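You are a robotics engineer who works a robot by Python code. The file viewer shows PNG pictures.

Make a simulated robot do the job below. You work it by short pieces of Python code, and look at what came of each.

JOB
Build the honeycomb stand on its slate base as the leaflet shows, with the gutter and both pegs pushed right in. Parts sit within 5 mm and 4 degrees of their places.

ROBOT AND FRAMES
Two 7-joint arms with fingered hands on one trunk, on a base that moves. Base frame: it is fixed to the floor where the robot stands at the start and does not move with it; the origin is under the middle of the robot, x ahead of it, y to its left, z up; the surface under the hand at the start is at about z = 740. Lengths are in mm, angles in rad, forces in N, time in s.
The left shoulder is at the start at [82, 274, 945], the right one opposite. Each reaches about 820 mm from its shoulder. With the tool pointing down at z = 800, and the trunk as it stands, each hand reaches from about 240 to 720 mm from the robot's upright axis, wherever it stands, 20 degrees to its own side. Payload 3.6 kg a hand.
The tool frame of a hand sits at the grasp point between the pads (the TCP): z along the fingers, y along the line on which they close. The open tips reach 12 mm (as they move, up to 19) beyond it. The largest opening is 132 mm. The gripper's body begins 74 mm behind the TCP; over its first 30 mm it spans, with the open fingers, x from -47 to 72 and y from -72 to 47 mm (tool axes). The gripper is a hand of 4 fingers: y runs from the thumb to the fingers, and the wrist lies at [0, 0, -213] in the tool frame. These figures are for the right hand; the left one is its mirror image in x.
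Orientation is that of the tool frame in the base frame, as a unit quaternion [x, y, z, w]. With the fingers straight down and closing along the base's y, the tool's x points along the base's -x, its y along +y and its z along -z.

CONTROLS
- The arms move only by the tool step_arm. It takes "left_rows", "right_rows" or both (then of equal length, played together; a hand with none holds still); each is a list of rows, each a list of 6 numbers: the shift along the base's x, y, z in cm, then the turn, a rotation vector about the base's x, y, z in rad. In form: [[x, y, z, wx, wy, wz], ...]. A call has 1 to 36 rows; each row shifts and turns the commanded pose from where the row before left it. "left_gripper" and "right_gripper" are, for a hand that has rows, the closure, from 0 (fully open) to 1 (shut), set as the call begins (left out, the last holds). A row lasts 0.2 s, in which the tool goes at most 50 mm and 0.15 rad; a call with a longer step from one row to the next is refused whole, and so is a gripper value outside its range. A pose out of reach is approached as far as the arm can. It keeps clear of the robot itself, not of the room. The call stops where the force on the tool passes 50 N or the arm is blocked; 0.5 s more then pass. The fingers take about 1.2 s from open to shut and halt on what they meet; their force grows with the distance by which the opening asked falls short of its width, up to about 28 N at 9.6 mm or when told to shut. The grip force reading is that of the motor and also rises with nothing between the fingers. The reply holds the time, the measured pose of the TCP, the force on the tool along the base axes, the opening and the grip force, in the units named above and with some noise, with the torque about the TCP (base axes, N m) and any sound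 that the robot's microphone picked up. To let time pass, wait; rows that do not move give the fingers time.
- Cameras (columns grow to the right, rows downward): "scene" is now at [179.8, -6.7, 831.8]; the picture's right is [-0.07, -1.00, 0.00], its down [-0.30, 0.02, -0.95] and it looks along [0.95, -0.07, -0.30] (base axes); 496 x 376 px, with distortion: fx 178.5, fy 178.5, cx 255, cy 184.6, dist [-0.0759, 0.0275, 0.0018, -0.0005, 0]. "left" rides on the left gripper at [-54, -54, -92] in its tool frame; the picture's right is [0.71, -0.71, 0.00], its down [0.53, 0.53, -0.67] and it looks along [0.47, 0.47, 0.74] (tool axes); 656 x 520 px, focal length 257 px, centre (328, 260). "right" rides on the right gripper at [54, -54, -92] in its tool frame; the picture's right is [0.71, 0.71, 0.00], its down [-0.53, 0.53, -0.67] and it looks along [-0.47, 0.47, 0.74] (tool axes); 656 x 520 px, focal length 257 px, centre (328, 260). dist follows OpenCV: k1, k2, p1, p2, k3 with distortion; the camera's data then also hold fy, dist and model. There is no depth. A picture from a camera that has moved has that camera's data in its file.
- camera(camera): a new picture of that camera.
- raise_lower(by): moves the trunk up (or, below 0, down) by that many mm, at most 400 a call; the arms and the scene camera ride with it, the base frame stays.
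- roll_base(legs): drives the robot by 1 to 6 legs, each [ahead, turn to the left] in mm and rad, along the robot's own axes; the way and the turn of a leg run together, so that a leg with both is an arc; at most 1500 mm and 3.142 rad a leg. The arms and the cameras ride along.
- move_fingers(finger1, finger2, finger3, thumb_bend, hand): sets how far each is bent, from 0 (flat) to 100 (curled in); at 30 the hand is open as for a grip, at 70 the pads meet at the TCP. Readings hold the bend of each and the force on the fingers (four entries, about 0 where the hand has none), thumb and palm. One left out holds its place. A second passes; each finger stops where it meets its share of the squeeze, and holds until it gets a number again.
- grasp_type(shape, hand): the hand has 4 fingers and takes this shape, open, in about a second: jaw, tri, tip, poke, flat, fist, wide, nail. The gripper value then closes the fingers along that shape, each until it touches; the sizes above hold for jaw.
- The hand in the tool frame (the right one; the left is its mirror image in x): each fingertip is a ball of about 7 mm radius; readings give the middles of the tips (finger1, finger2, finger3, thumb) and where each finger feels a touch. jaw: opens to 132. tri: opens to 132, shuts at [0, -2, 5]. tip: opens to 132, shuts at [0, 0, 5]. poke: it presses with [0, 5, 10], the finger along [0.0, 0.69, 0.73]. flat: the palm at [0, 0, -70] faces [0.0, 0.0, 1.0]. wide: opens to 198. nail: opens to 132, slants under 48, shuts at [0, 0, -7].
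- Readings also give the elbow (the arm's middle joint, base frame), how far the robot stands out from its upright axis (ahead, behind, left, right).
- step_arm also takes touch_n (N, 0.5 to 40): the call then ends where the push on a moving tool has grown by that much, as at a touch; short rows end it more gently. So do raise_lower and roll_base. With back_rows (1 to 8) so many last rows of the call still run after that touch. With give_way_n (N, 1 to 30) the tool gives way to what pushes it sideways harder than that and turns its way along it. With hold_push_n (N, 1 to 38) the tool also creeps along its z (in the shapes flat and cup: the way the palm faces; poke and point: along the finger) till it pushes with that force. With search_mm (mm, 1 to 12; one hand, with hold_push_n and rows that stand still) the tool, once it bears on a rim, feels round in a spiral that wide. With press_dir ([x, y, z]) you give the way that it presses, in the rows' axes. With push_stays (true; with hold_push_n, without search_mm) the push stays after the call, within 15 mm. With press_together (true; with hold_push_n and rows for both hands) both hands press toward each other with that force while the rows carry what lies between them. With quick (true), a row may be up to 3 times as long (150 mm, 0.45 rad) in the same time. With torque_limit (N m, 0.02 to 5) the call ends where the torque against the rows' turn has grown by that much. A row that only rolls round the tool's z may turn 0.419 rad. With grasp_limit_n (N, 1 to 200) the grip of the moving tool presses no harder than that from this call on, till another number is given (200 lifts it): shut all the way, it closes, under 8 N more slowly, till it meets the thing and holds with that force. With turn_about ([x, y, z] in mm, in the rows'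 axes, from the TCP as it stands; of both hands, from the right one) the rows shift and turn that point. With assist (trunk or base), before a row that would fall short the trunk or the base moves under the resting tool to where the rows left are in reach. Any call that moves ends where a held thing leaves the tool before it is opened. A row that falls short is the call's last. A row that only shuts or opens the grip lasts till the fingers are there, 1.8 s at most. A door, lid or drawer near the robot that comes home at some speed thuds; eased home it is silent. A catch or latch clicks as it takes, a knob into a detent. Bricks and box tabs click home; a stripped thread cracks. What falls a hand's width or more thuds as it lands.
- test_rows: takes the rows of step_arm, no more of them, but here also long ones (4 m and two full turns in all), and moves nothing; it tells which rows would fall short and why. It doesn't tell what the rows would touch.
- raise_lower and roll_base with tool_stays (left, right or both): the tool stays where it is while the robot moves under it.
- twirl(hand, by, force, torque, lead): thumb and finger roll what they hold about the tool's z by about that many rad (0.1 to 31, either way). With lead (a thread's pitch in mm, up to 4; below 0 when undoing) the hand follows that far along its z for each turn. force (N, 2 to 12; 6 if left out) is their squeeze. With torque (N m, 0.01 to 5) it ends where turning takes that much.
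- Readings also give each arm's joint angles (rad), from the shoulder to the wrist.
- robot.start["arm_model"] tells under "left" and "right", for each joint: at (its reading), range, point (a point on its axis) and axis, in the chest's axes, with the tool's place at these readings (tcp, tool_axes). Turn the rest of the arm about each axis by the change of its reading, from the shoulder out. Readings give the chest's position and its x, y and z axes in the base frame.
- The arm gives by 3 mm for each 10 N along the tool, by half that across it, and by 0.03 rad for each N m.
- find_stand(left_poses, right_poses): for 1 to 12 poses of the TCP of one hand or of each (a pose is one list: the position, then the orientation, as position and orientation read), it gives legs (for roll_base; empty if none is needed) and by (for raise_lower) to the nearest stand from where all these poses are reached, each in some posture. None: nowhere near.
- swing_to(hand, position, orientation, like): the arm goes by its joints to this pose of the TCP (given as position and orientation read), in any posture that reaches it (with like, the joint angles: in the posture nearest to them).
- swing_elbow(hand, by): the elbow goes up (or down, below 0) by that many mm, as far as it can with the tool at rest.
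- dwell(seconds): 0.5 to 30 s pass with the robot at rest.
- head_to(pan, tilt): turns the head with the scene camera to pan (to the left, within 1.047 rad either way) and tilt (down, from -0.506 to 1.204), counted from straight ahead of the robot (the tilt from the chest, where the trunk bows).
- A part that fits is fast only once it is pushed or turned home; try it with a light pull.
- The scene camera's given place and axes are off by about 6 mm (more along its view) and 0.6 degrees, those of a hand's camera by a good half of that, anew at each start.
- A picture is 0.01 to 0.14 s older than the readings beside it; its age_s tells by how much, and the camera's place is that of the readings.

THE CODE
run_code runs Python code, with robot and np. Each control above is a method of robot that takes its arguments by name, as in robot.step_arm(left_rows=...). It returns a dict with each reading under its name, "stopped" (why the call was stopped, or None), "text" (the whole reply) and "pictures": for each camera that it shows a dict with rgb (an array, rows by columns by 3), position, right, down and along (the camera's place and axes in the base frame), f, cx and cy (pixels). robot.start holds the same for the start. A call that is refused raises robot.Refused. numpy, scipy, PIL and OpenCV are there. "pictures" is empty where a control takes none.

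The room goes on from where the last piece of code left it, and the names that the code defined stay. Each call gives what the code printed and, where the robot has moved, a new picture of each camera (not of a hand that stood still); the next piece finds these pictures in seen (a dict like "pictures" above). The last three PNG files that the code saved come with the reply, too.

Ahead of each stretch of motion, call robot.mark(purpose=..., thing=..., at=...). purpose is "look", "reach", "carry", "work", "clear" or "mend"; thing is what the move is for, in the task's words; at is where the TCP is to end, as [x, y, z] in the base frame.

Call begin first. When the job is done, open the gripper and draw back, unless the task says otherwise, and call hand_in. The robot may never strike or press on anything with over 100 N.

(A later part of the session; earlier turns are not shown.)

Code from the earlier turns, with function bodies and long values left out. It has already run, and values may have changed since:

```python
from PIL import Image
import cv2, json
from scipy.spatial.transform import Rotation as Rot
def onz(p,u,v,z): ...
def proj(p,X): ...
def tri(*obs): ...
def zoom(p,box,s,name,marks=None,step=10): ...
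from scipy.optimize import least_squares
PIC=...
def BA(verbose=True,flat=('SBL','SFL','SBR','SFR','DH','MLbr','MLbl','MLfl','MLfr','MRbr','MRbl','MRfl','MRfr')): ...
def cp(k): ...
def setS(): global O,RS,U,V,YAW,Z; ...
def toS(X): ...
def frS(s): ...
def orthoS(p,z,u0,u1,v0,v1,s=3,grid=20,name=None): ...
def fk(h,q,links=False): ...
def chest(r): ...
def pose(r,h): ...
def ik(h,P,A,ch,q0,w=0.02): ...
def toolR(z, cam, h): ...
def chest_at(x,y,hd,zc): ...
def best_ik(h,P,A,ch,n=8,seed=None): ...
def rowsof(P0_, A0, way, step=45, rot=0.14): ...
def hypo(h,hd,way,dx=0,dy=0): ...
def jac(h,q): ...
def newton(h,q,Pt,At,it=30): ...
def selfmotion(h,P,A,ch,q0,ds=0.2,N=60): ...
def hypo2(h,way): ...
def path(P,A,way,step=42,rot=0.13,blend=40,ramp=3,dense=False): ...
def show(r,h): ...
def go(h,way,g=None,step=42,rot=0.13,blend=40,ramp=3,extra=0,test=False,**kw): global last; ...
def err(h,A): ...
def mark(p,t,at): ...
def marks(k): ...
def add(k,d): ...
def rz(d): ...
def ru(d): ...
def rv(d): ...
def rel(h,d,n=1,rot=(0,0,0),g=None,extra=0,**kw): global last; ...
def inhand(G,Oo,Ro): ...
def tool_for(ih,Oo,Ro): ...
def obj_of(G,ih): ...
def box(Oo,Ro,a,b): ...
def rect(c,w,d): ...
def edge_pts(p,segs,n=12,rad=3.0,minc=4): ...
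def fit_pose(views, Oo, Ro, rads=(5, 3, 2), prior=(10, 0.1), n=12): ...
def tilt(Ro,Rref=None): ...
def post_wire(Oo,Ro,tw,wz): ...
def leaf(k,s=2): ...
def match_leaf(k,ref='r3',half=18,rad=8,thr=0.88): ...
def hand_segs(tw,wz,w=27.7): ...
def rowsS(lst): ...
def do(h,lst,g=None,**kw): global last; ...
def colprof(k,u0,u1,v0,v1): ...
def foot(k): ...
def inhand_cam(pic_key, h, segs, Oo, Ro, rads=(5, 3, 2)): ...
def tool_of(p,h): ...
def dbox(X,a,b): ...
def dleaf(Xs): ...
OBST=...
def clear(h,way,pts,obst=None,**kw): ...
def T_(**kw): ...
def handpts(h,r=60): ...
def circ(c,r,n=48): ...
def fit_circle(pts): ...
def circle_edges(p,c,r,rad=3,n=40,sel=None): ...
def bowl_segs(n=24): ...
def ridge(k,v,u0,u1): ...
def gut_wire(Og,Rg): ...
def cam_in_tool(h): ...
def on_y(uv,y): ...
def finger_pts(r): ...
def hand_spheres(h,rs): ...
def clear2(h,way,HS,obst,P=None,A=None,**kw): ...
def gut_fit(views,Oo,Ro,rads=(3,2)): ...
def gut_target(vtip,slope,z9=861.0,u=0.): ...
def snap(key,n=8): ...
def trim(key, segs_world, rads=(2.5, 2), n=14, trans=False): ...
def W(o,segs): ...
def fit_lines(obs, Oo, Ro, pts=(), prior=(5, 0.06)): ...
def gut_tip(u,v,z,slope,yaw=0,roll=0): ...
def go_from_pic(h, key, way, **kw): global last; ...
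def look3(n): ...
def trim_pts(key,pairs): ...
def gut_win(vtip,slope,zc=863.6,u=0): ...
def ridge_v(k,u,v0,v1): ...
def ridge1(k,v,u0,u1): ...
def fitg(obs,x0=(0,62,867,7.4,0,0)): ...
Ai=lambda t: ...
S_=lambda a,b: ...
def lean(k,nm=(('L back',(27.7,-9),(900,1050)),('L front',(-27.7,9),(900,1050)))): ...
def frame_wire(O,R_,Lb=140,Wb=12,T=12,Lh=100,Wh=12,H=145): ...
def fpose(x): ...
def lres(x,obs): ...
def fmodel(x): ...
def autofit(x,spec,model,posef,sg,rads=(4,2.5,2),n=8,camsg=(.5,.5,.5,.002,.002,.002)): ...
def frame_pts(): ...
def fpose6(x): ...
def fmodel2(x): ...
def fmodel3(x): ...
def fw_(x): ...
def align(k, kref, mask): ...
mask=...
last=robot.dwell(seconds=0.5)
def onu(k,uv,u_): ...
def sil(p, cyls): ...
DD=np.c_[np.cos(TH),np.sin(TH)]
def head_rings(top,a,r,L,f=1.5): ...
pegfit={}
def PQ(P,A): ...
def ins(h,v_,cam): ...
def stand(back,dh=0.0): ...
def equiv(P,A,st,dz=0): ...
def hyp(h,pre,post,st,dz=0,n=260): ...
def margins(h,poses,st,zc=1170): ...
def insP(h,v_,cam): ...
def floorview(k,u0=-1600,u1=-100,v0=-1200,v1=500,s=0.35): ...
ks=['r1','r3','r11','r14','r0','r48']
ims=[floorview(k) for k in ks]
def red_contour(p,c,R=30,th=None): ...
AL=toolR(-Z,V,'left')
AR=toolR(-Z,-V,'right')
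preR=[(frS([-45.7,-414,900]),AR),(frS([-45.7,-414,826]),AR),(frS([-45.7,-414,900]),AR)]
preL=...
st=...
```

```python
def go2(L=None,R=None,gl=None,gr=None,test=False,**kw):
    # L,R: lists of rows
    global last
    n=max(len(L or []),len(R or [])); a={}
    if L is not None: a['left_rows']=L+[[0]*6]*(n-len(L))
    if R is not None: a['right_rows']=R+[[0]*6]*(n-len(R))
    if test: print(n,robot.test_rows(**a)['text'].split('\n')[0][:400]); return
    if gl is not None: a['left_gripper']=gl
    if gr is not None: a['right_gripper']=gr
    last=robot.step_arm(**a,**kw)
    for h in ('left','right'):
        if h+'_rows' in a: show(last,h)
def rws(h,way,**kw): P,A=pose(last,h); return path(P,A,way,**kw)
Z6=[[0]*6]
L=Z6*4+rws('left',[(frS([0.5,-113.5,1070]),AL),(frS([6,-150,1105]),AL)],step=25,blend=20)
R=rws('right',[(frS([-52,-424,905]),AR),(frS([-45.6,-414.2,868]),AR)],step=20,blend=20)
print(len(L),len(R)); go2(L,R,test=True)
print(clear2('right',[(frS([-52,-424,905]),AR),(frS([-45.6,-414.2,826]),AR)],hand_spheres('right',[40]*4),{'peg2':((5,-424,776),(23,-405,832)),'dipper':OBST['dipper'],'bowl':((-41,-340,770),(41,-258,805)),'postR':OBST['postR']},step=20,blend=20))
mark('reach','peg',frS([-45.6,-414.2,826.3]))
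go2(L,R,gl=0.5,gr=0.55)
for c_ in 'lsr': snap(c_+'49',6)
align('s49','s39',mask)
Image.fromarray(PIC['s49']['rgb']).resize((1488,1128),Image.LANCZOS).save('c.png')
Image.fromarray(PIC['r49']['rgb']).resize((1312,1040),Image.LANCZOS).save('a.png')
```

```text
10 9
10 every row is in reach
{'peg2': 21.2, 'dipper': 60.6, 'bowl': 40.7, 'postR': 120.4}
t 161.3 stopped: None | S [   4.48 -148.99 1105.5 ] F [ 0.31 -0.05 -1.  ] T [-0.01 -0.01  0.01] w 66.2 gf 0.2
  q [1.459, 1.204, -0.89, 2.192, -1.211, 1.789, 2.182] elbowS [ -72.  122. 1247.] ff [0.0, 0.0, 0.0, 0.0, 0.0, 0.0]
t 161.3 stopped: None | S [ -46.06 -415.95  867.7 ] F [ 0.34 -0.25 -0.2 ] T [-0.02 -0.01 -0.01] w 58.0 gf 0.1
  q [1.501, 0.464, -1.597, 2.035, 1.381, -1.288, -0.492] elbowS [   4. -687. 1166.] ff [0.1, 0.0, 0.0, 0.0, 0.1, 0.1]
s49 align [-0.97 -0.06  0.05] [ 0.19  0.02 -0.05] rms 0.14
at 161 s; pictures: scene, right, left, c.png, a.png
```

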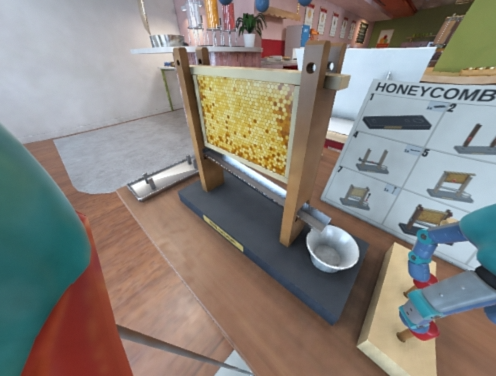

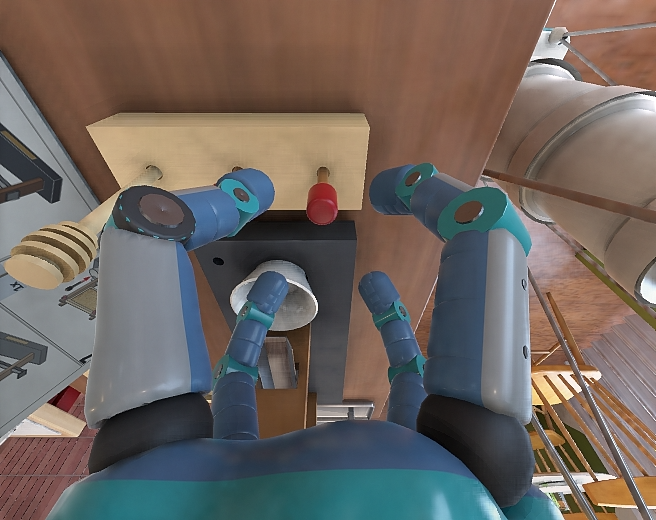

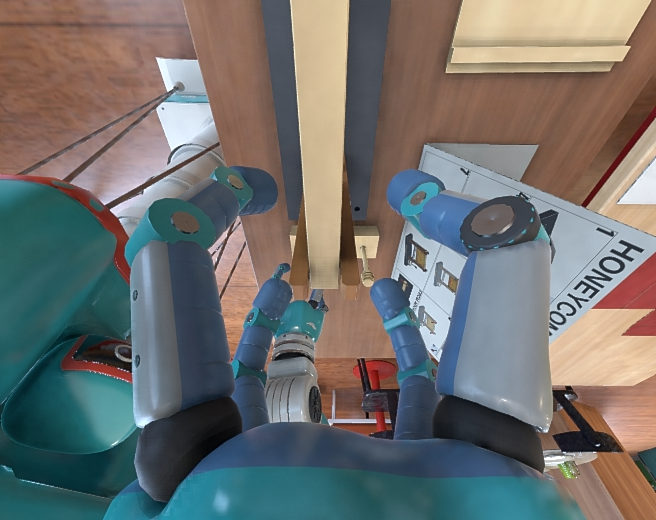

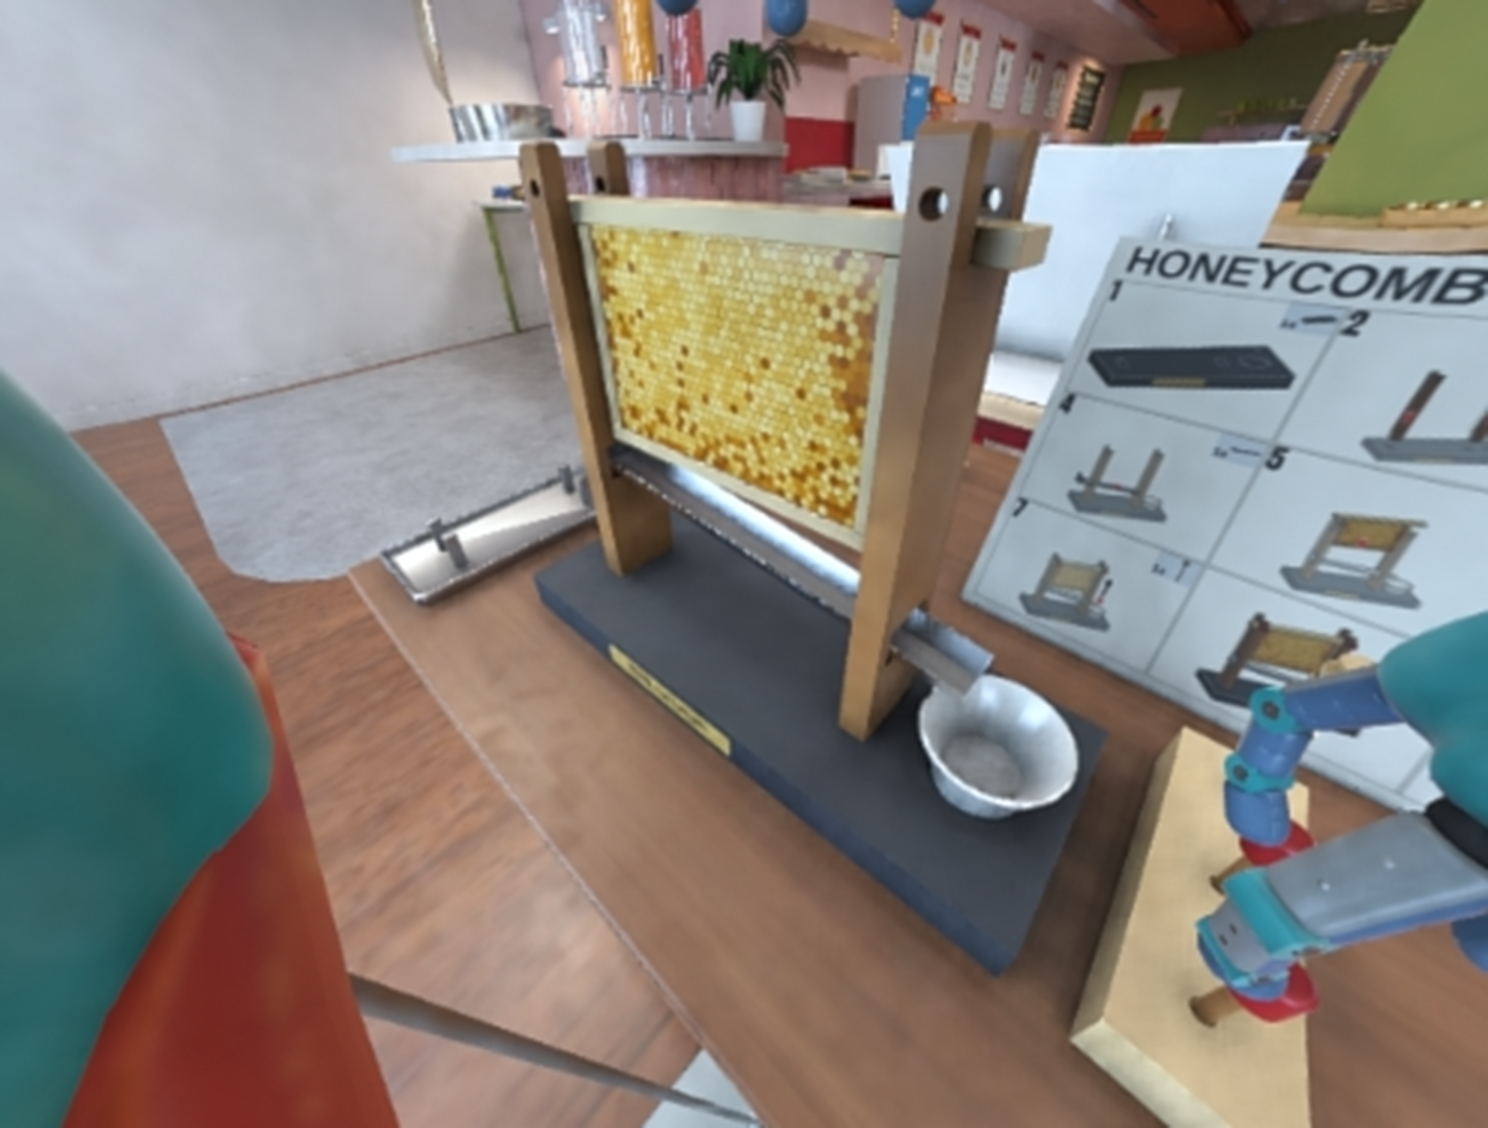

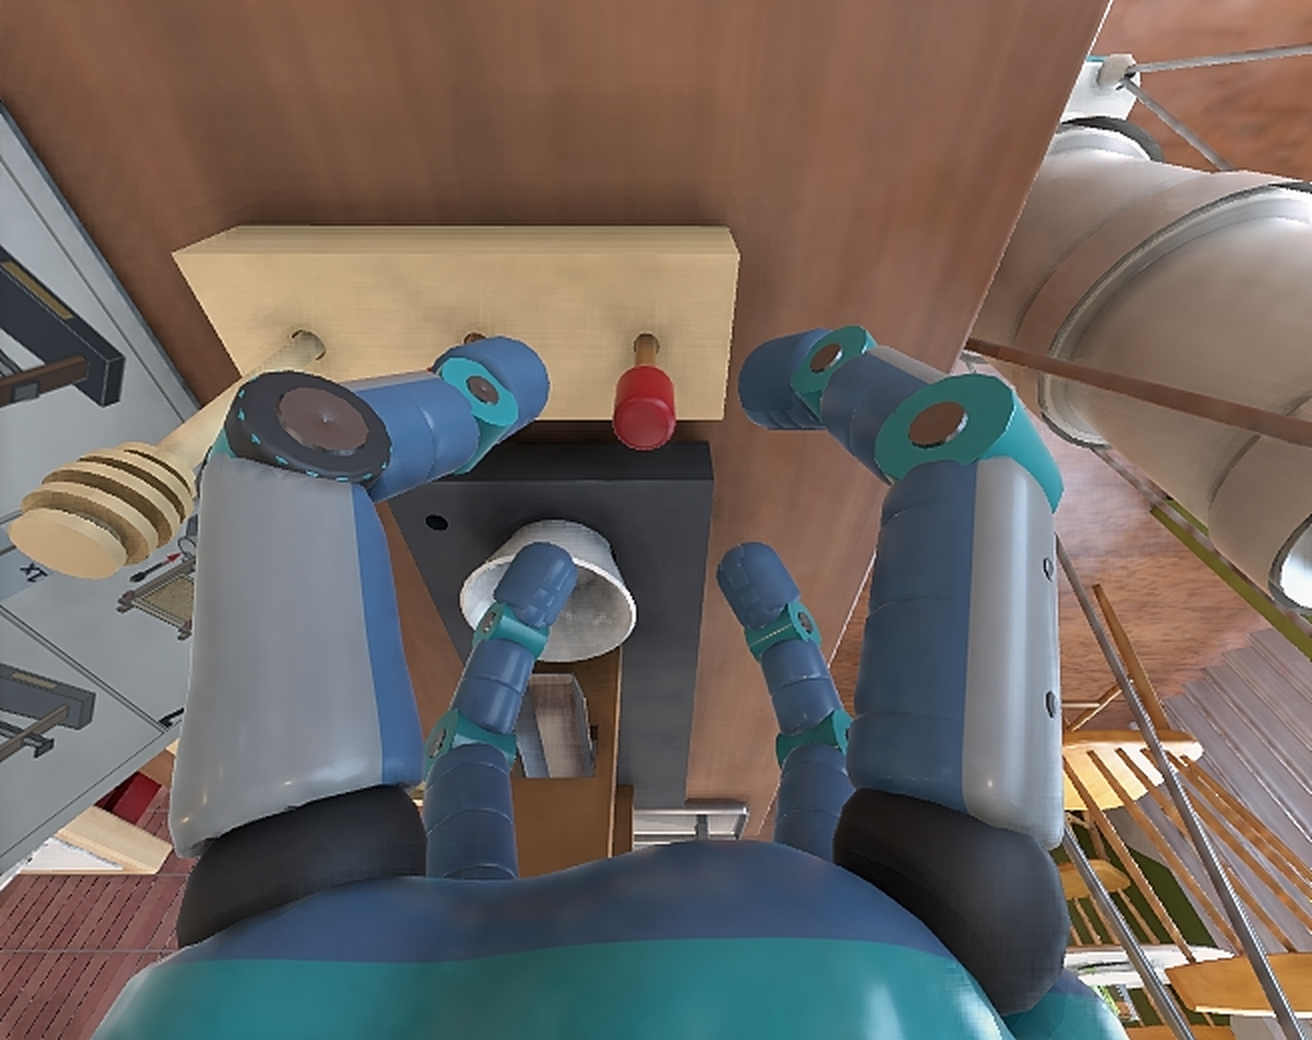

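```python
def peg_in(k,g,z0=831,R=36):
    p=cp(k); c=red_contour(p,proj(p,frS([g[0],g[1],z0-10]))[0],R)
    f=lambda x: np.r_[(sil(p,head_rings(frS(x[:3]),Z,x[3],x[4]))@DD.T).max(0)-(c@DD.T).max(0)-0.1,(x[2]-z0)/2]
    s=least_squares(f,[g[0],g[1],z0,8.5,20],loss='soft_l1',f_scale=0.4); print(k,np.round(s.x,2),np.round(np.abs(s.fun).max(),2)); return s.x
pg=peg_in('r49',(-45.6,-414.2))
Pt,At=tool_of(PIC['r49'],'right'); print(toS(Pt),tilt(At,AR))
print(toS(onz(cp('r49'),323.2,172.8,777.5)) if True else '')
ft=np.array(last['right_fingertips']); print(ft, ft.mean(0))
```

```text
r49 [ -44.43 -414.57  831.      8.63   21.59] 0.34
[ -46.   -414.83  867.48] [-0.09  0.16  0.01]
[ -44.58 -414.51  777.5 ]
[[ 36.3   0.6   5. ]
 [  0.6  35.9   5.2]
 [-36.7  -0.6   5.2]
 [ -0.4 -36.1   6.4]] [-0.05 -0.05  5.45]
at 161 s; pictures: none, as the robot has not moved
```

```python
do('right',[([0.7,0.15,-8],1,(0.09,-0.16,0)),([0.8,0.15,-24],2),([0,0,-7],1),([0,0,-2.2],1)],g=0.72)
snap('r50',4); Pt,At=tool_of(PIC['r50'],'right'); print(toS(Pt),tilt(At,AR)); pg=peg_in('r50',(-44.5,-414.5),R=45)
zoom(cp('r50'),(230,150,420,340),6,'a.png',None)
```

```text
t 162.7 stopped: None | S [ -44.95 -414.57  825.1 ] F [-0.04  0.3  -0.1 ] T [-0.03 -0.05  0.  ] w 36.4 gf 0.0
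  q [1.431, 0.426, -1.662, 1.97, 1.292, -1.244, -0.504] elbowS [   2. -682. 1139.] ff [0.0, 0.0, 0.1, 0.0, 0.0, 0.0]
[ -44.64 -414.4   825.32] [ 0.01  0.07 -0.08]
r50 [ -44.33 -414.16  830.99    8.68   20.71] 0.9
at 163 s; pictures: scene, right, a.png
```

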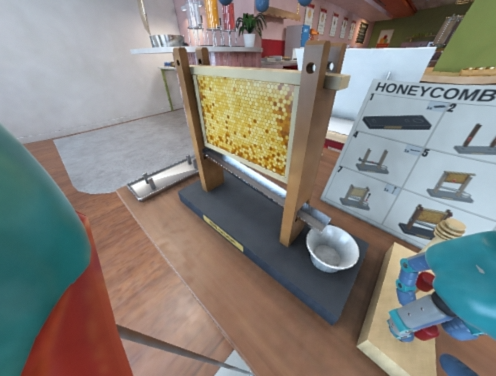

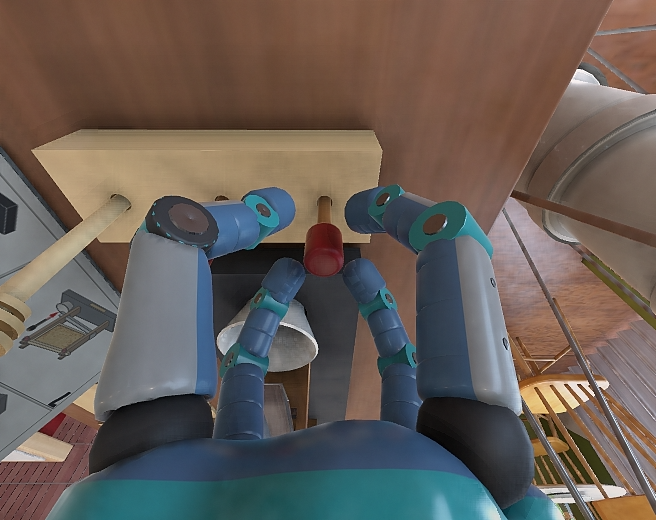

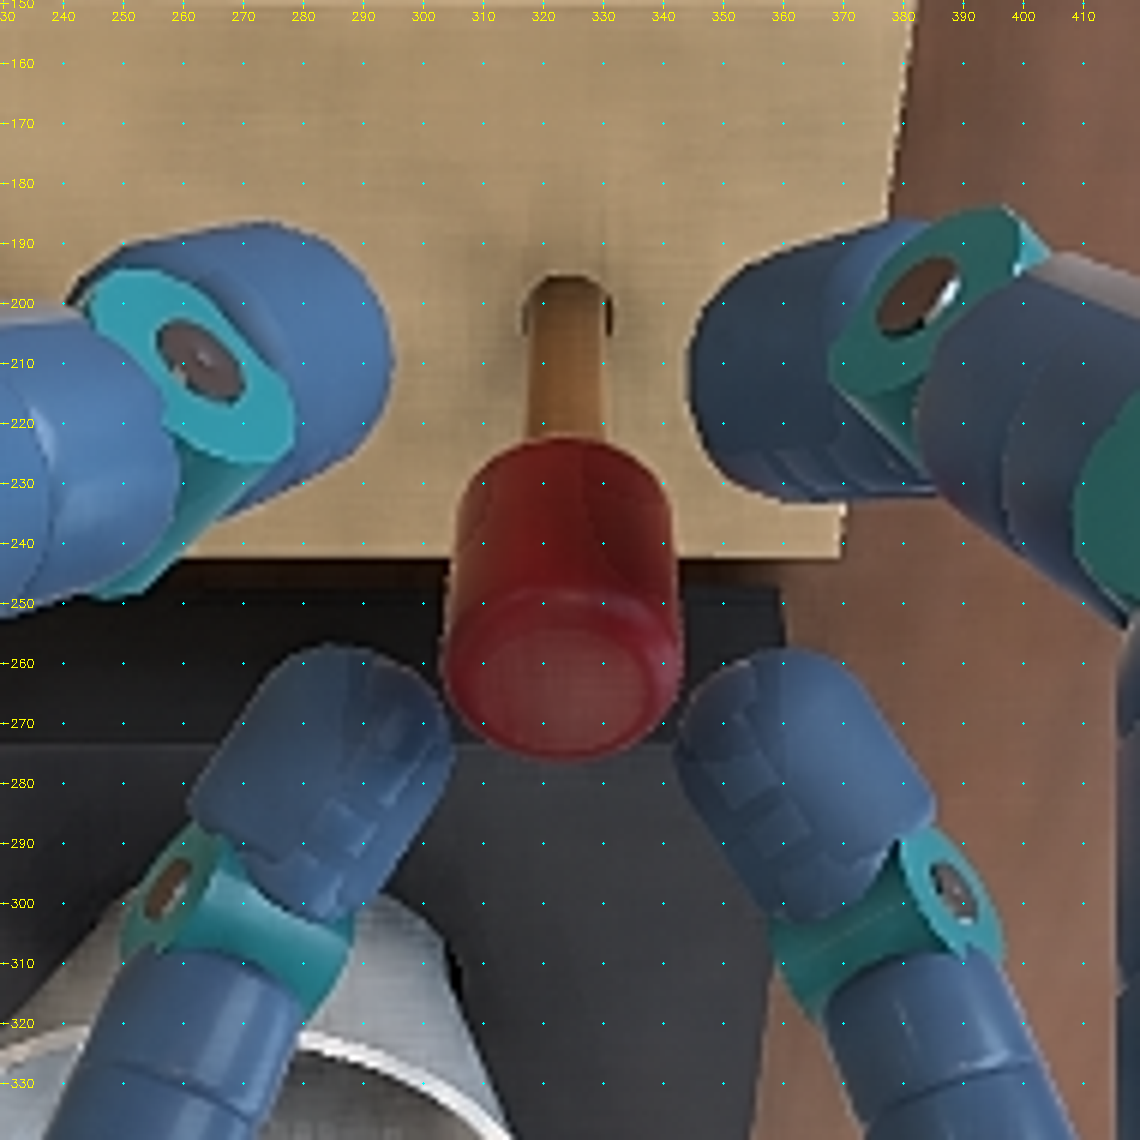

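```python
do('right',[([0.3,0.2,1.0],1),([0,0,0],6)],g=1.0,grasp_limit_n=16)
print(last['right_fingertips'])
snap('r51',4)
if min(last['right_finger forces'][i] for i in (0,1,2,4))>6:
    mark('carry','peg',frS([-90,-520,930]))
    do('right',[([0,0,4],1),([0,0,8],1),([0,0,36],3),([0,0,6],1)])
    print(last['right_fingertips'])
    snap('r52',6); snap('s52',6); align('s52','s39',mask[:9]+mask[15:19])
    zoom(cp('r52'),(230,130,420,320),6,'a.png',None)
    zoom(cp('s52'),(376,220,496,376),8,'b.png',None)
zoom(cp('r51'),(230,130,420,320),6,'c.png',None)
```

```text
t 164.5 stopped: None | S [ -45.12 -414.8   826.8 ] F [-0.24 -0.44  0.2 ] T [-0.    0.02 -0.01] w 13.3 gf 15.6
  q [1.433, 0.426, -1.658, 1.97, 1.295, -1.244, -0.506] elbowS [   4. -684. 1142.] ff [14.0, 15.3, 13.8, 0.0, 13.2, 0.0]
  > right_touch: [[7.7, 0.3, 5.2], [-0.2, 11.4, 5.1], [-9.3, 1.1, 4.8], [0.8, -6.1, 4.2]]
[[11.8, -0.1, 4.1], [0.3, 14.4, 4.8], [-13.2, 0.2, 4.3], [0.2, -10.7, 4.2]]
t 166.2 stopped: None | S [ -44.65 -414.53  881.4 ] F [ 0.54 -0.22 -0.3 ] T [-0.03  0.04  0.01] w 13.6 gf 16.4
  q [1.518, 0.476, -1.566, 2.046, 1.412, -1.309, -0.496] elbowS [   5. -692. 1171.] ff [15.2, 16.4, 14.5, 0.0, 12.9, 0.1]
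  > right_touch: [[8.1, 1.0, 4.9], [0.3, 10.7, 4.9], [-9.6, 1.4, 5.1], [-0.4, -5.5, 4.0]]
[[11.8, -0.1, 4.1], [0.3, 14.4, 4.8], [-13.2, 0.2, 4.3], [0.2, -10.7, 4.2]]
s52 align [-1.04 -0.22 -0.23] [ 0.17  0.02 -0.04] rms 0.1
at 166 s; pictures: scene, right, a.png, b.png, c.png
```

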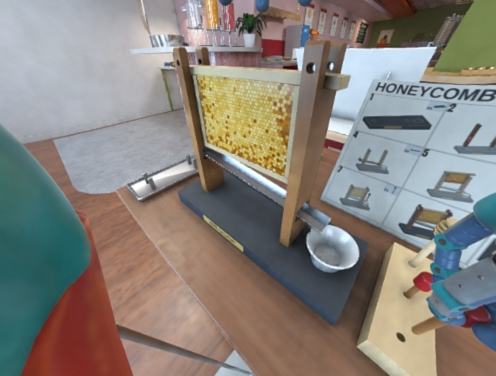

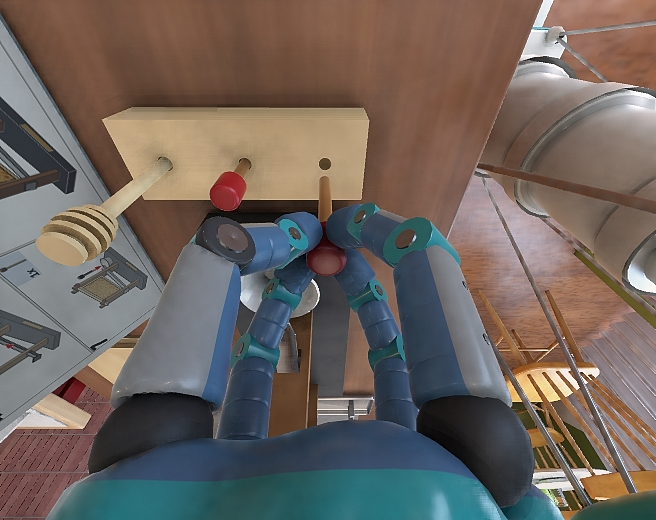

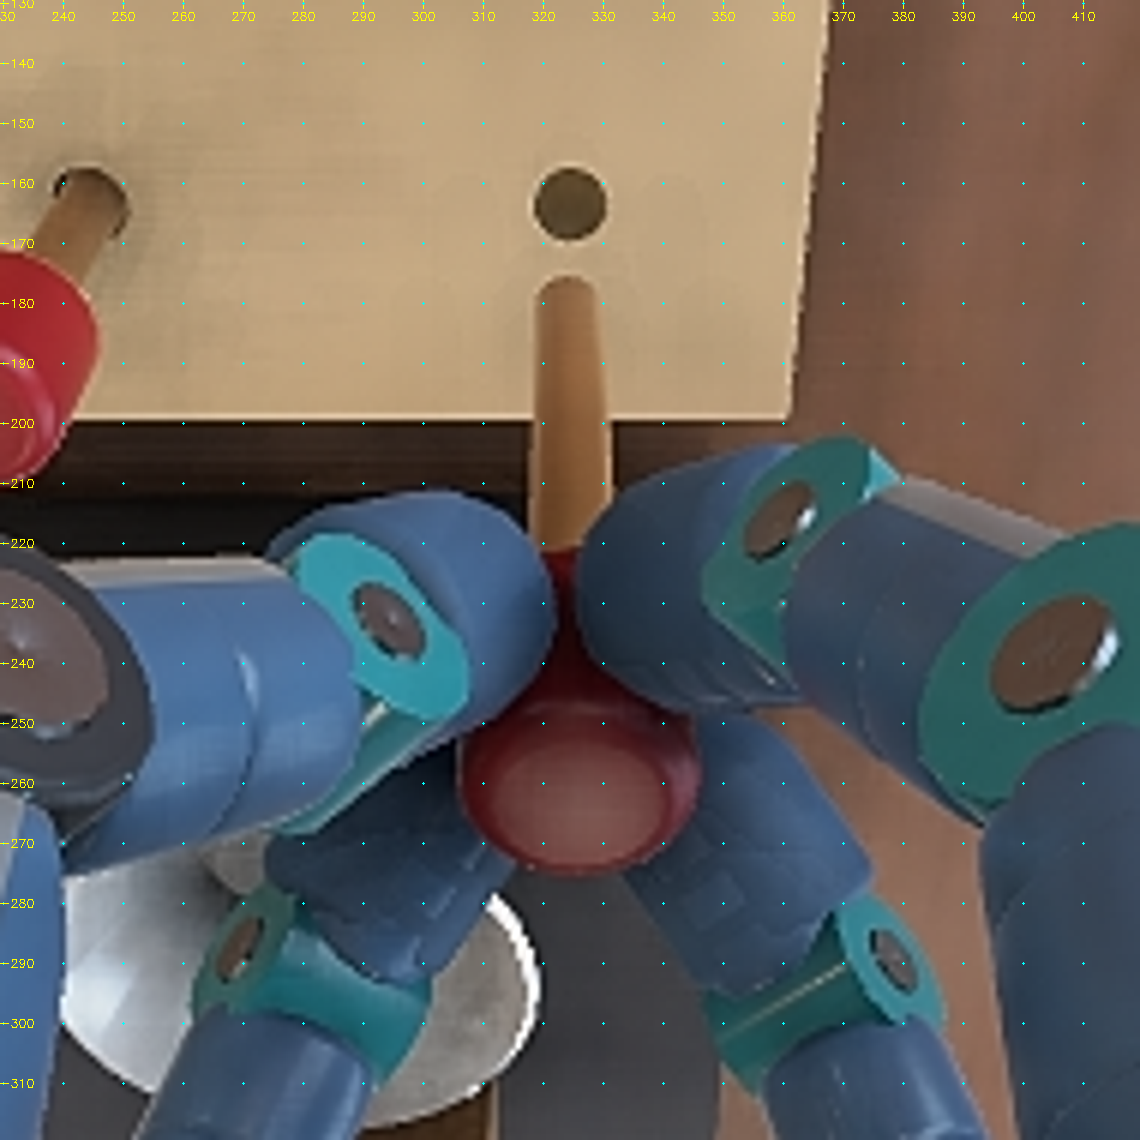

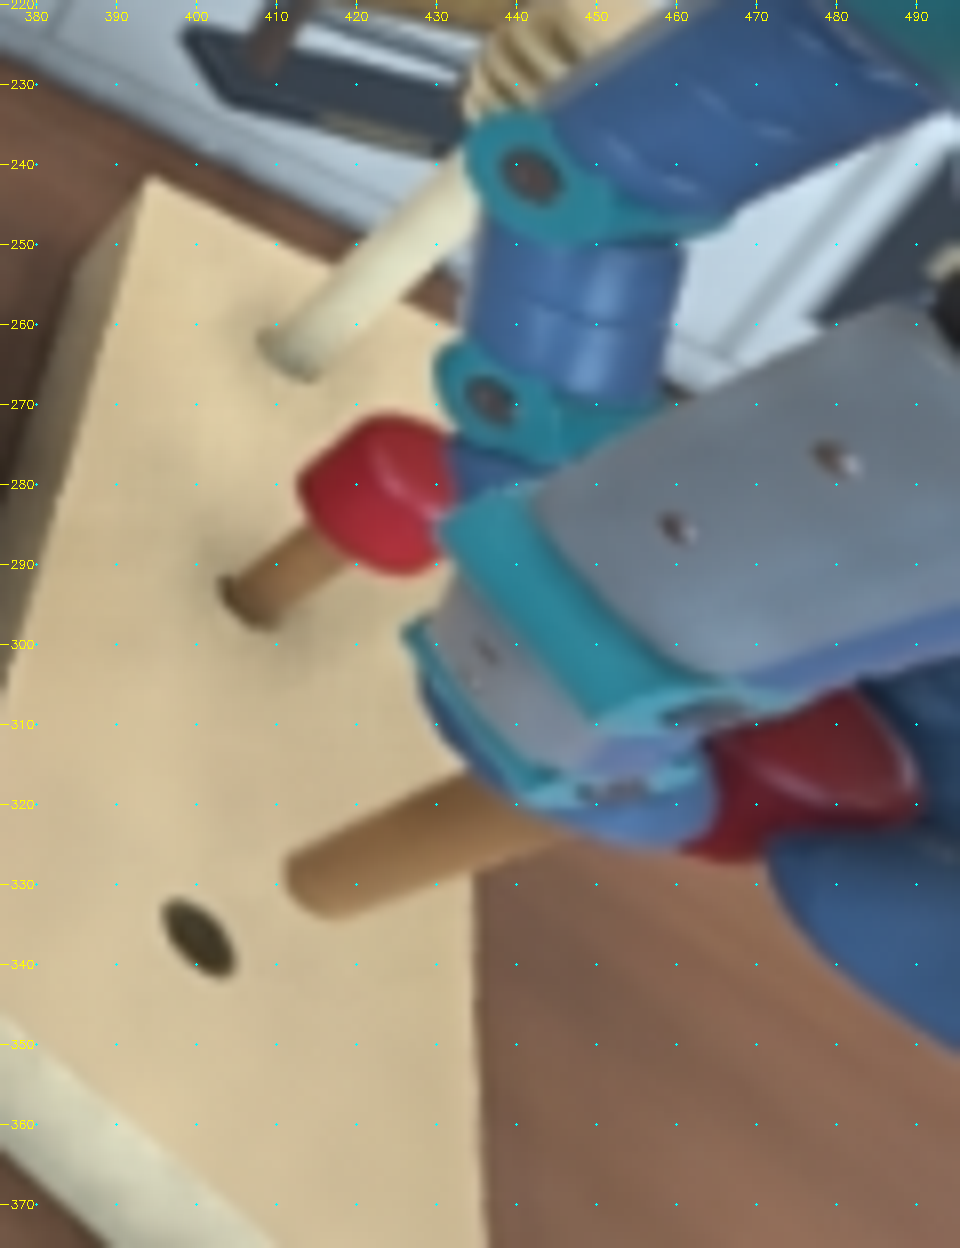

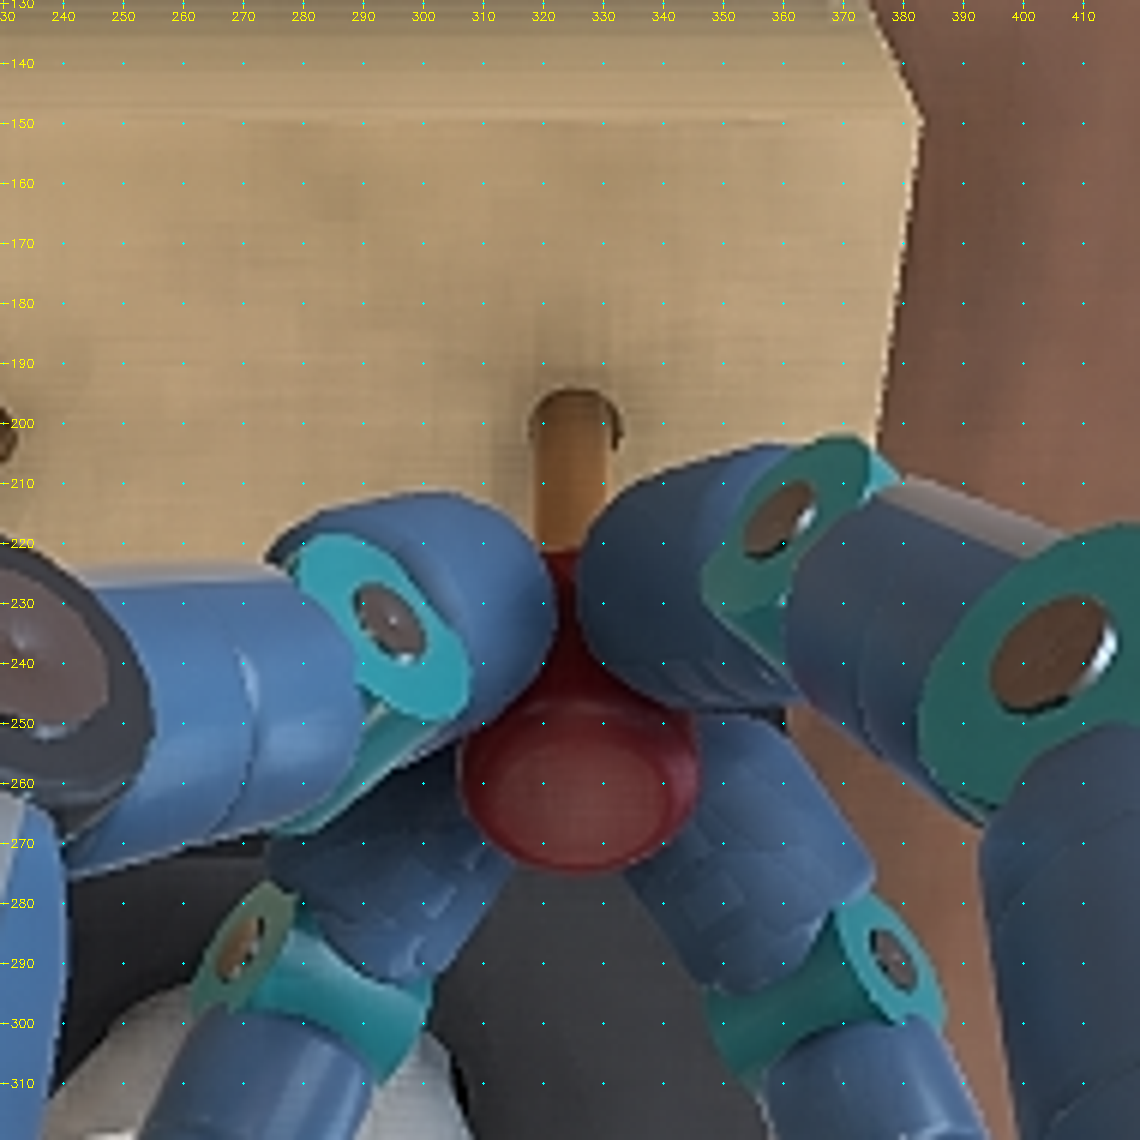

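```python
Hb,e=tri((cp('r52'),324.4,163.4),(cp('s52'),400.3,336.6)); print('block hole',toS(Hb),e)
zoom(cp('r52'),(305,150,345,230),14,'a.png',None,step=5)
zoom(cp('s52'),(390,300,496,350),12,'b.png',None,step=5)
def shaft_edges(p,a,b,r,n=8,rad=3):
    # the two silhouette lines of a cylinder from a to b
    ax=(b-a)/np.linalg.norm(b-a); d=(a+b)/2-np.array(p['position']); nrm=np.cross(ax,d); nrm/=np.linalg.norm(nrm)
    return [(a+s*r*nrm,b+s*r*nrm) for s in (1,-1)]
Pt,At=tool_of(PIC['r52'],'right'); print(toS(Pt))
T1,e=tri((cp('r52'),323.9,180.3),(cp('s52'),415.8,329.7)); print('tip',toS(T1),e,'in tool',At.T@(T1-Pt))
T2,e=tri((cp('r52'),326,263),(cp('s52'),481,312)); print('top',toS(T2),e,'in tool',At.T@(T2-Pt))
```

```text
block hole [ -43.91 -413.88  776.18] [array([ 0.8, -0.7]), array([-0.3, -0.9])]
[ -44.08 -413.13  881.58]
tip [ -43.63 -414.71  807.41] [array([ 0.6, -0.5]), array([-0.2, -0.6])] in tool [ 0.71 -1.51 74.18]
top [ -46.56 -416.5   888.58] [array([ 3.9, -3.2]), array([-1.6, -3.5])] in tool [ 4.15 -0.63 -6.99]
at 166 s; pictures: a.png, b.png
```

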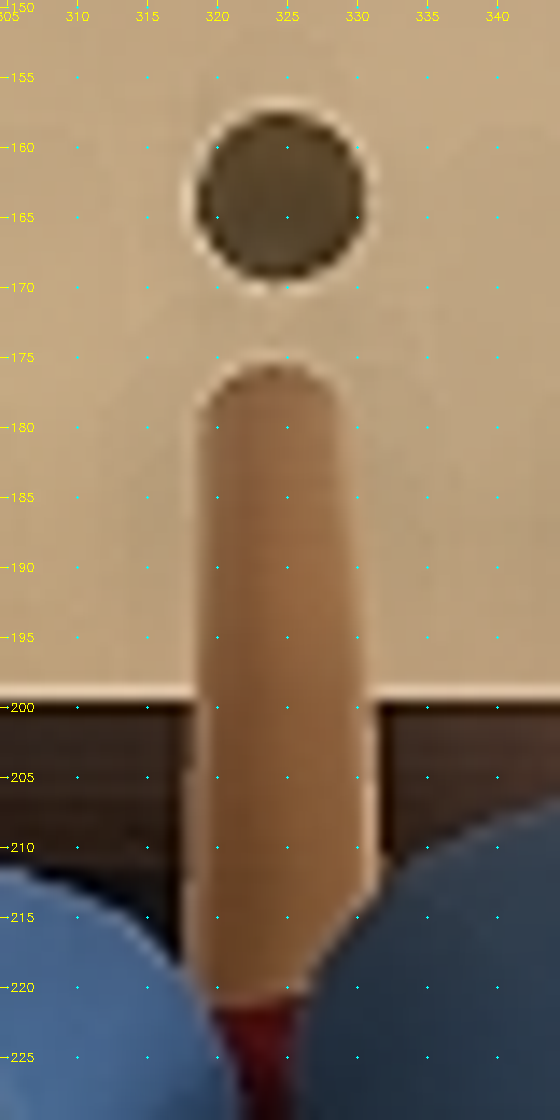

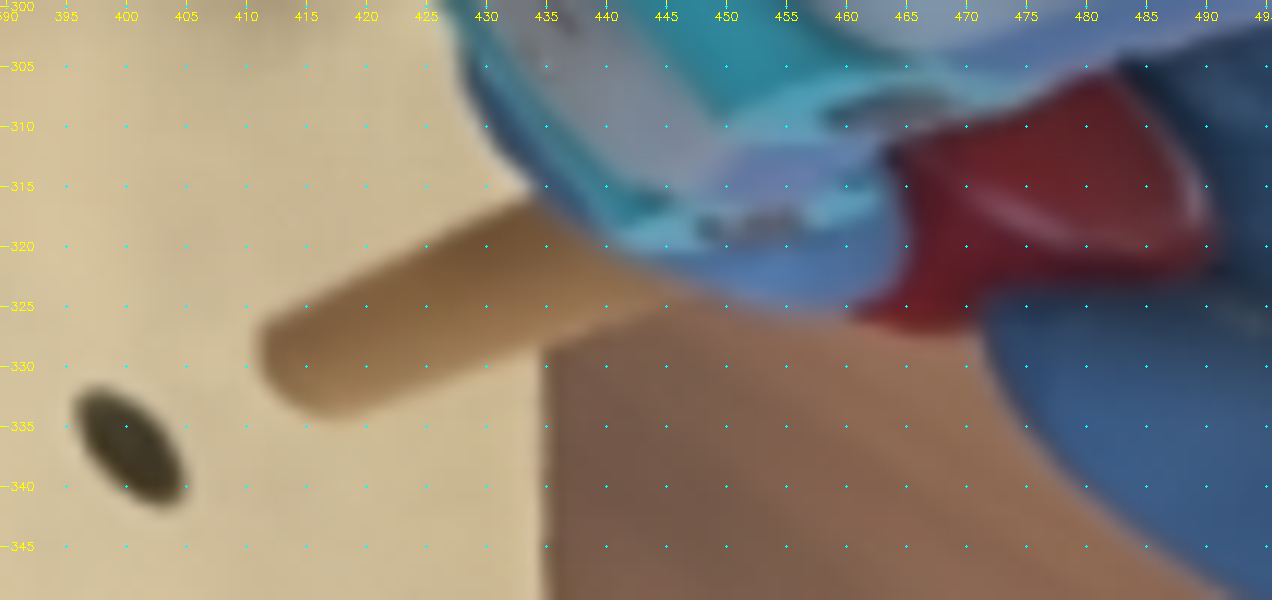

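```python
tipR=np.array([0.7,-1.5,74.0])
ch=(np.array(last['chest position']),np.array(last['chest axes']).T)
def segclear(a,b,obs):
    X=toS(a+np.linspace(0,1,40)[:,None]*(b-a)); return {k:round(float(dbox(X,*o).min())) for k,o in obs.items()}
obs_={'postR':((-28,-239.3,772),(28,-221.3,1059)),'bar':((-13,-256,880),(13,25,1035))}
for z_ in (1000,868,826):
    P_=frS([14.1,-414.5,z_]); (e,mg,q_,Lk),ok=best_ik('left',P_,AL,ch,n=4,seed=last['left_joint angles'])
    sm=selfmotion('left',P_,AL,ch,ok[0][2])
    print(z_)
    for q_,mg,j,el in sm[::2]:
        if mg>0: print('  ',np.round(q_,2),round(mg,2),np.round(toS(el)),segclear(el,P_+213*Z,obs_))
```

```text
1000
   [ 1.32  0.17 -0.9   1.69 -1.84  1.98  2.44] 0.03 [   7. -146. 1105.] {'postR': 71, 'bar': 70}
   [ 1.48  0.29 -1.09  1.7  -1.66  1.76  2.48] 0.24 [  20. -130. 1160.] {'postR': 116, 'bar': 125}
   [ 1.66  0.36 -1.29  1.7  -1.49  1.54  2.48] 0.47 [  20. -125. 1219.] {'postR': 158, 'bar': 181}
   [ 1.85  0.4  -1.5   1.7  -1.32  1.33  2.44] 0.56 [  10. -132. 1276.] {'postR': 188, 'bar': 208}
   [ 2.04  0.39 -1.71  1.7  -1.13  1.13  2.37] 0.64 [ -10. -149. 1326.] {'postR': 210, 'bar': 226}
   [ 2.29  0.31 -1.99  1.7  -0.8   0.88  2.17] 0.58 [ -51. -187. 1380.] {'postR': 228, 'bar': 237}
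   [ 2.42  0.24 -2.14  1.69 -0.54  0.78  1.98] 0.42 [ -80. -215. 1401.] {'postR': 232, 'bar': 238}
   [ 2.53  0.15 -2.27  1.69 -0.26  0.72  1.77] 0.3 [-108. -243. 1411.] {'postR': 233, 'bar': 238}
   [ 2.63  0.06 -2.38  1.68  0.02  0.7   1.55] 0.18 [-135. -270. 1414.] {'postR': 233, 'bar': 238}
   [ 2.71 -0.04 -2.49  1.68  0.31  0.72  1.33] 0.08 [-162. -297. 1410.] {'postR': 233, 'bar': 238}
868
   [ 2.42 -0.21 -2.51  1.61  0.21  0.46  1.41] 0.06 [-107. -320. 1326.] {'postR': 171, 'bar': 164}
   [ 2.35 -0.13 -2.43  1.61 -0.09  0.46  1.64] 0.13 [ -88. -301. 1327.] {'postR': 168, 'bar': 163}
   [ 2.28 -0.06 -2.36  1.61 -0.39  0.48  1.87] 0.21 [ -68. -280. 1324.] {'postR': 164, 'bar': 161}
   [ 2.2   0.02 -2.26  1.62 -0.68  0.54  2.09] 0.3 [ -48. -257. 1316.] {'postR': 158, 'bar': 157}
   [ 2.09  0.1  -2.15  1.62 -0.96  0.65  2.27] 0.42 [ -25. -229. 1299.] {'postR': 148, 'bar': 151}
   [ 1.95  0.19 -1.99  1.63 -1.21  0.82  2.4 ] 0.57 [  -3. -196. 1270.] {'postR': 132, 'bar': 139}
   [ 1.77  0.25 -1.81  1.63 -1.42  1.02  2.47] 0.53 [  13. -165. 1228.] {'postR': 108, 'bar': 120}
   [ 1.49  0.28 -1.5   1.63 -1.7   1.35  2.47] 0.53 [  18. -133. 1148.] {'postR': 62, 'bar': 82}
   [ 1.29  0.24 -1.3   1.63 -1.87  1.56  2.43] 0.44 [   6. -125. 1092.] {'postR': 29, 'bar': 52}
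   [ 1.11  0.17 -1.11  1.63 -2.06  1.76  2.34] 0.24 [ -16. -130. 1039.] {'postR': 0, 'bar': 5}
   [ 0.95  0.06 -0.94  1.62 -2.28  1.94  2.21] 0.07 [ -47. -145.  995.] {'postR': 0, 'bar': 9}
826
   [ 2.3  -0.26 -2.53  1.55  0.15  0.41  1.46] 0.03 [ -93. -323. 1292.] {'postR': 158, 'bar': 150}
   [ 2.24 -0.19 -2.46  1.55 -0.16  0.41  1.7 ] 0.1 [ -75. -306. 1292.] {'postR': 153, 'bar': 147}
   [ 2.18 -0.12 -2.39  1.55 -0.46  0.44  1.93] 0.17 [ -58. -287. 1289.] {'postR': 147, 'bar': 143}
   [ 2.1  -0.04 -2.3   1.56 -0.76  0.5   2.14] 0.26 [ -39. -265. 1281.] {'postR': 138, 'bar': 137}
   [ 2.    0.04 -2.18  1.56 -1.04  0.62  2.32] 0.38 [ -18. -236. 1265.] {'postR': 125, 'bar': 127}
   [ 1.85  0.13 -2.03  1.57 -1.29  0.79  2.43] 0.53 [   2. -203. 1236.] {'postR': 105, 'bar': 111}
   [ 1.68  0.2  -1.84  1.57 -1.51  0.99  2.48] 0.53 [  14. -170. 1194.] {'postR': 77, 'bar': 88}
   [ 1.49  0.23 -1.64  1.57 -1.69  1.21  2.47] 0.53 [  16. -145. 1144.] {'postR': 45, 'bar': 61}
   [ 1.21  0.21 -1.33  1.57 -1.97  1.53  2.38] 0.48 [  -5. -127. 1063.] {'postR': 0, 'bar': 17}
   [ 1.03  0.14 -1.14  1.57 -2.16  1.72  2.28] 0.29 [ -31. -130. 1013.] {'postR': 0, 'bar': 0}
   [ 0.87  0.04 -0.96  1.56 -2.38  1.88  2.14] 0.13 [ -65. -144.  973.] {'postR': 9, 'bar': 18}
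   [ 0.73 -0.07 -0.8   1.56 -2.62  1.99  1.97] 0.01 [-101. -166.  944.] {'postR': 36, 'bar': 42}
at 166 s; pictures: none, as the robot has not moved
```

```python
def simq(h,way,q,ch,**kw):
    P,A=pose(last,h); _,pos,ro=path(P,A,way,dense=True,**kw); c,C=ch; q=np.array(q); out=[]
    for p_,r_ in zip(pos,ro):
        q,ok,J,pt=newton(h,q,C.T@(p_-c),C.T@r_.as_matrix()); out.append((p_,q.copy(),c+C@pt[3],r_.as_matrix()))
    return out
AL2=rz(-30)@AL
for A_ in (AL,AL2,rz(-90)@AL):
    wl=[(frS([14,-350,1102]),A_),(frS([14.1,-410,1040]),A_),(frS([14.1,-414.5,990]),A_),(frS([14.1,-414.5,826]),A_)]
    for p_,q_,el,a_ in simq('left',wl,last['left_joint angles'],ch)[6::3]: print(np.round(toS(p_)),np.round(q_,2),np.round(toS(el)),segclear(el,p_-213*a_[:,2],obs_))
    print()
```

```text
[  14. -353. 1091.] [ 1.69  0.56 -1.09  1.83 -1.35  1.73  2.46] [  16.  -69. 1251.] {'postR': 217, 'bar': 216}
[  14. -413.  993.] [ 1.6   0.35 -1.25  1.7  -1.54  1.59  2.48] [  22. -124. 1199.] {'postR': 143, 'bar': 164}
[  14. -415.  868.] [ 1.42  0.27 -1.43  1.63 -1.76  1.42  2.46] [  15. -129. 1129.] {'postR': 50, 'bar': 71}

[  14. -353. 1091.] [ 1.66  0.54 -1.05  1.83 -1.38  1.77  1.97] [  18.  -71. 1241.] {'postR': 210, 'bar': 206}
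[  14. -413.  993.] [ 1.57  0.33 -1.21  1.7  -1.57  1.63  1.96] [  22. -124. 1189.] {'postR': 135, 'bar': 154}
[  14. -415.  868.] [ 1.39  0.26 -1.4   1.63 -1.79  1.46  1.93] [  13. -128. 1119.] {'postR': 45, 'bar': 66}

[   8. -229. 1104.] [ 1.52  0.91 -0.91  2.1  -1.28  1.83  1.74] [ -16.   47. 1236.] {'postR': 245, 'bar': 202}
[  11. -277. 1103.] [ 1.56  0.75 -0.93  2.01 -1.33  1.85  1.44] [   5.   -1. 1231.] {'postR': 229, 'bar': 196}
[  13. -325. 1102.] [ 1.6   0.59 -0.95  1.89 -1.38  1.86  1.1 ] [  17.  -49. 1228.] {'postR': 213, 'bar': 193}
[  14. -390. 1060.] [ 1.59  0.4  -1.04  1.75 -1.5   1.79  0.92] [  22. -108. 1207.] {'postR': 170, 'bar': 172}
[  14. -415.  947.] [ 1.45  0.29 -1.22  1.69 -1.71  1.64  0.9 ] [  18. -125. 1145.] {'postR': 91, 'bar': 110}
[  14. -415.  839.] [ 1.29  0.23 -1.38  1.59 -1.88  1.48  0.85] [   5. -127. 1088.] {'postR': 15, 'bar': 37}
at 166 s; pictures: none, as the robot has not moved
```

```python
wl=[(frS([14,-345,1102]),rz(-15)@AL),(frS([14.1,-408,1050]),AL),(frS([14.1,-414.5,1005]),AL)]
wl=[(frS([14,-345,1102]),AL),(frS([14.1,-408,1050]),AL),(frS([14.1,-414.5,1005]),AL)]
wr=[(frS([-55,-440,897]),AR),(frS([-80,-560,915]),AR)]
print(clear2('left',wl,hand_spheres('left',[40]*4),{**obs_,'dipper':OBST['dipper']},step=36,blend=30))
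L=Z6*1+rws('left',wl,step=36,blend=30); R=rws('right',wr,step=30,blend=20)
go2(L,R,test=True)
mark('reach','peg',frS([14.1,-414.5,826.3]))
go2(L,R)
print(last['right_fingertips'],last['right_finger forces'])
P_,A_=pose(last,'left'); print(segclear(np.array(last['left_elbow']),P_-213*A_[:,2],obs_))
```

```text
{'postR': 32.5, 'bar': 56.6, 'dipper': 113.0}
12 every row is in reach
t 169.1 stopped: None | S [  14.48 -414.99 1004.5 ] F [-0.3  -0.04 -0.1 ] T [-0.03 -0.   -0.01] w 65.9 gf 0.1
  q [1.672, 0.363, -1.283, 1.7, -1.477, 1.557, 2.489] elbowS [  19. -126. 1221.] ff [0.1, 0.1, 0.0, 0.0, 0.0, 0.0]
  > right_touch: [[8.5, 1.0, 5.0], [-0.4, 11.1, 3.9], [-8.6, 1.6, 4.8], [0.2, -6.0, 4.1]]
t 169.1 stopped: None | S [ -80.08 -560.06  915.4 ] F [ 0.08  0.11 -0.6 ] T [ 0.01  0.   -0.01] w 13.6 gf 16.2
  q [1.496, 1.002, -1.6, 2.484, 1.388, -1.279, -0.583] elbowS [ -53. -833. 1216.] ff [15.4, 16.3, 14.7, 0.0, 12.5, 0.0]
  > right_touch: [[8.5, 1.0, 5.0], [-0.4, 11.1, 3.9], [-8.6, 1.6, 4.8], [0.2, -6.0, 4.1]]
[[11.8, -0.1, 4.1], [-0.2, 14.6, 4.4], [-13.2, 0.2, 4.3], [0.2, -10.7, 4.2]] [15.4, 16.3, 14.7, 0.0, 12.5, 0.0]
{'postR': 161, 'bar': 184}
at 169 s; pictures: scene, right, left
```

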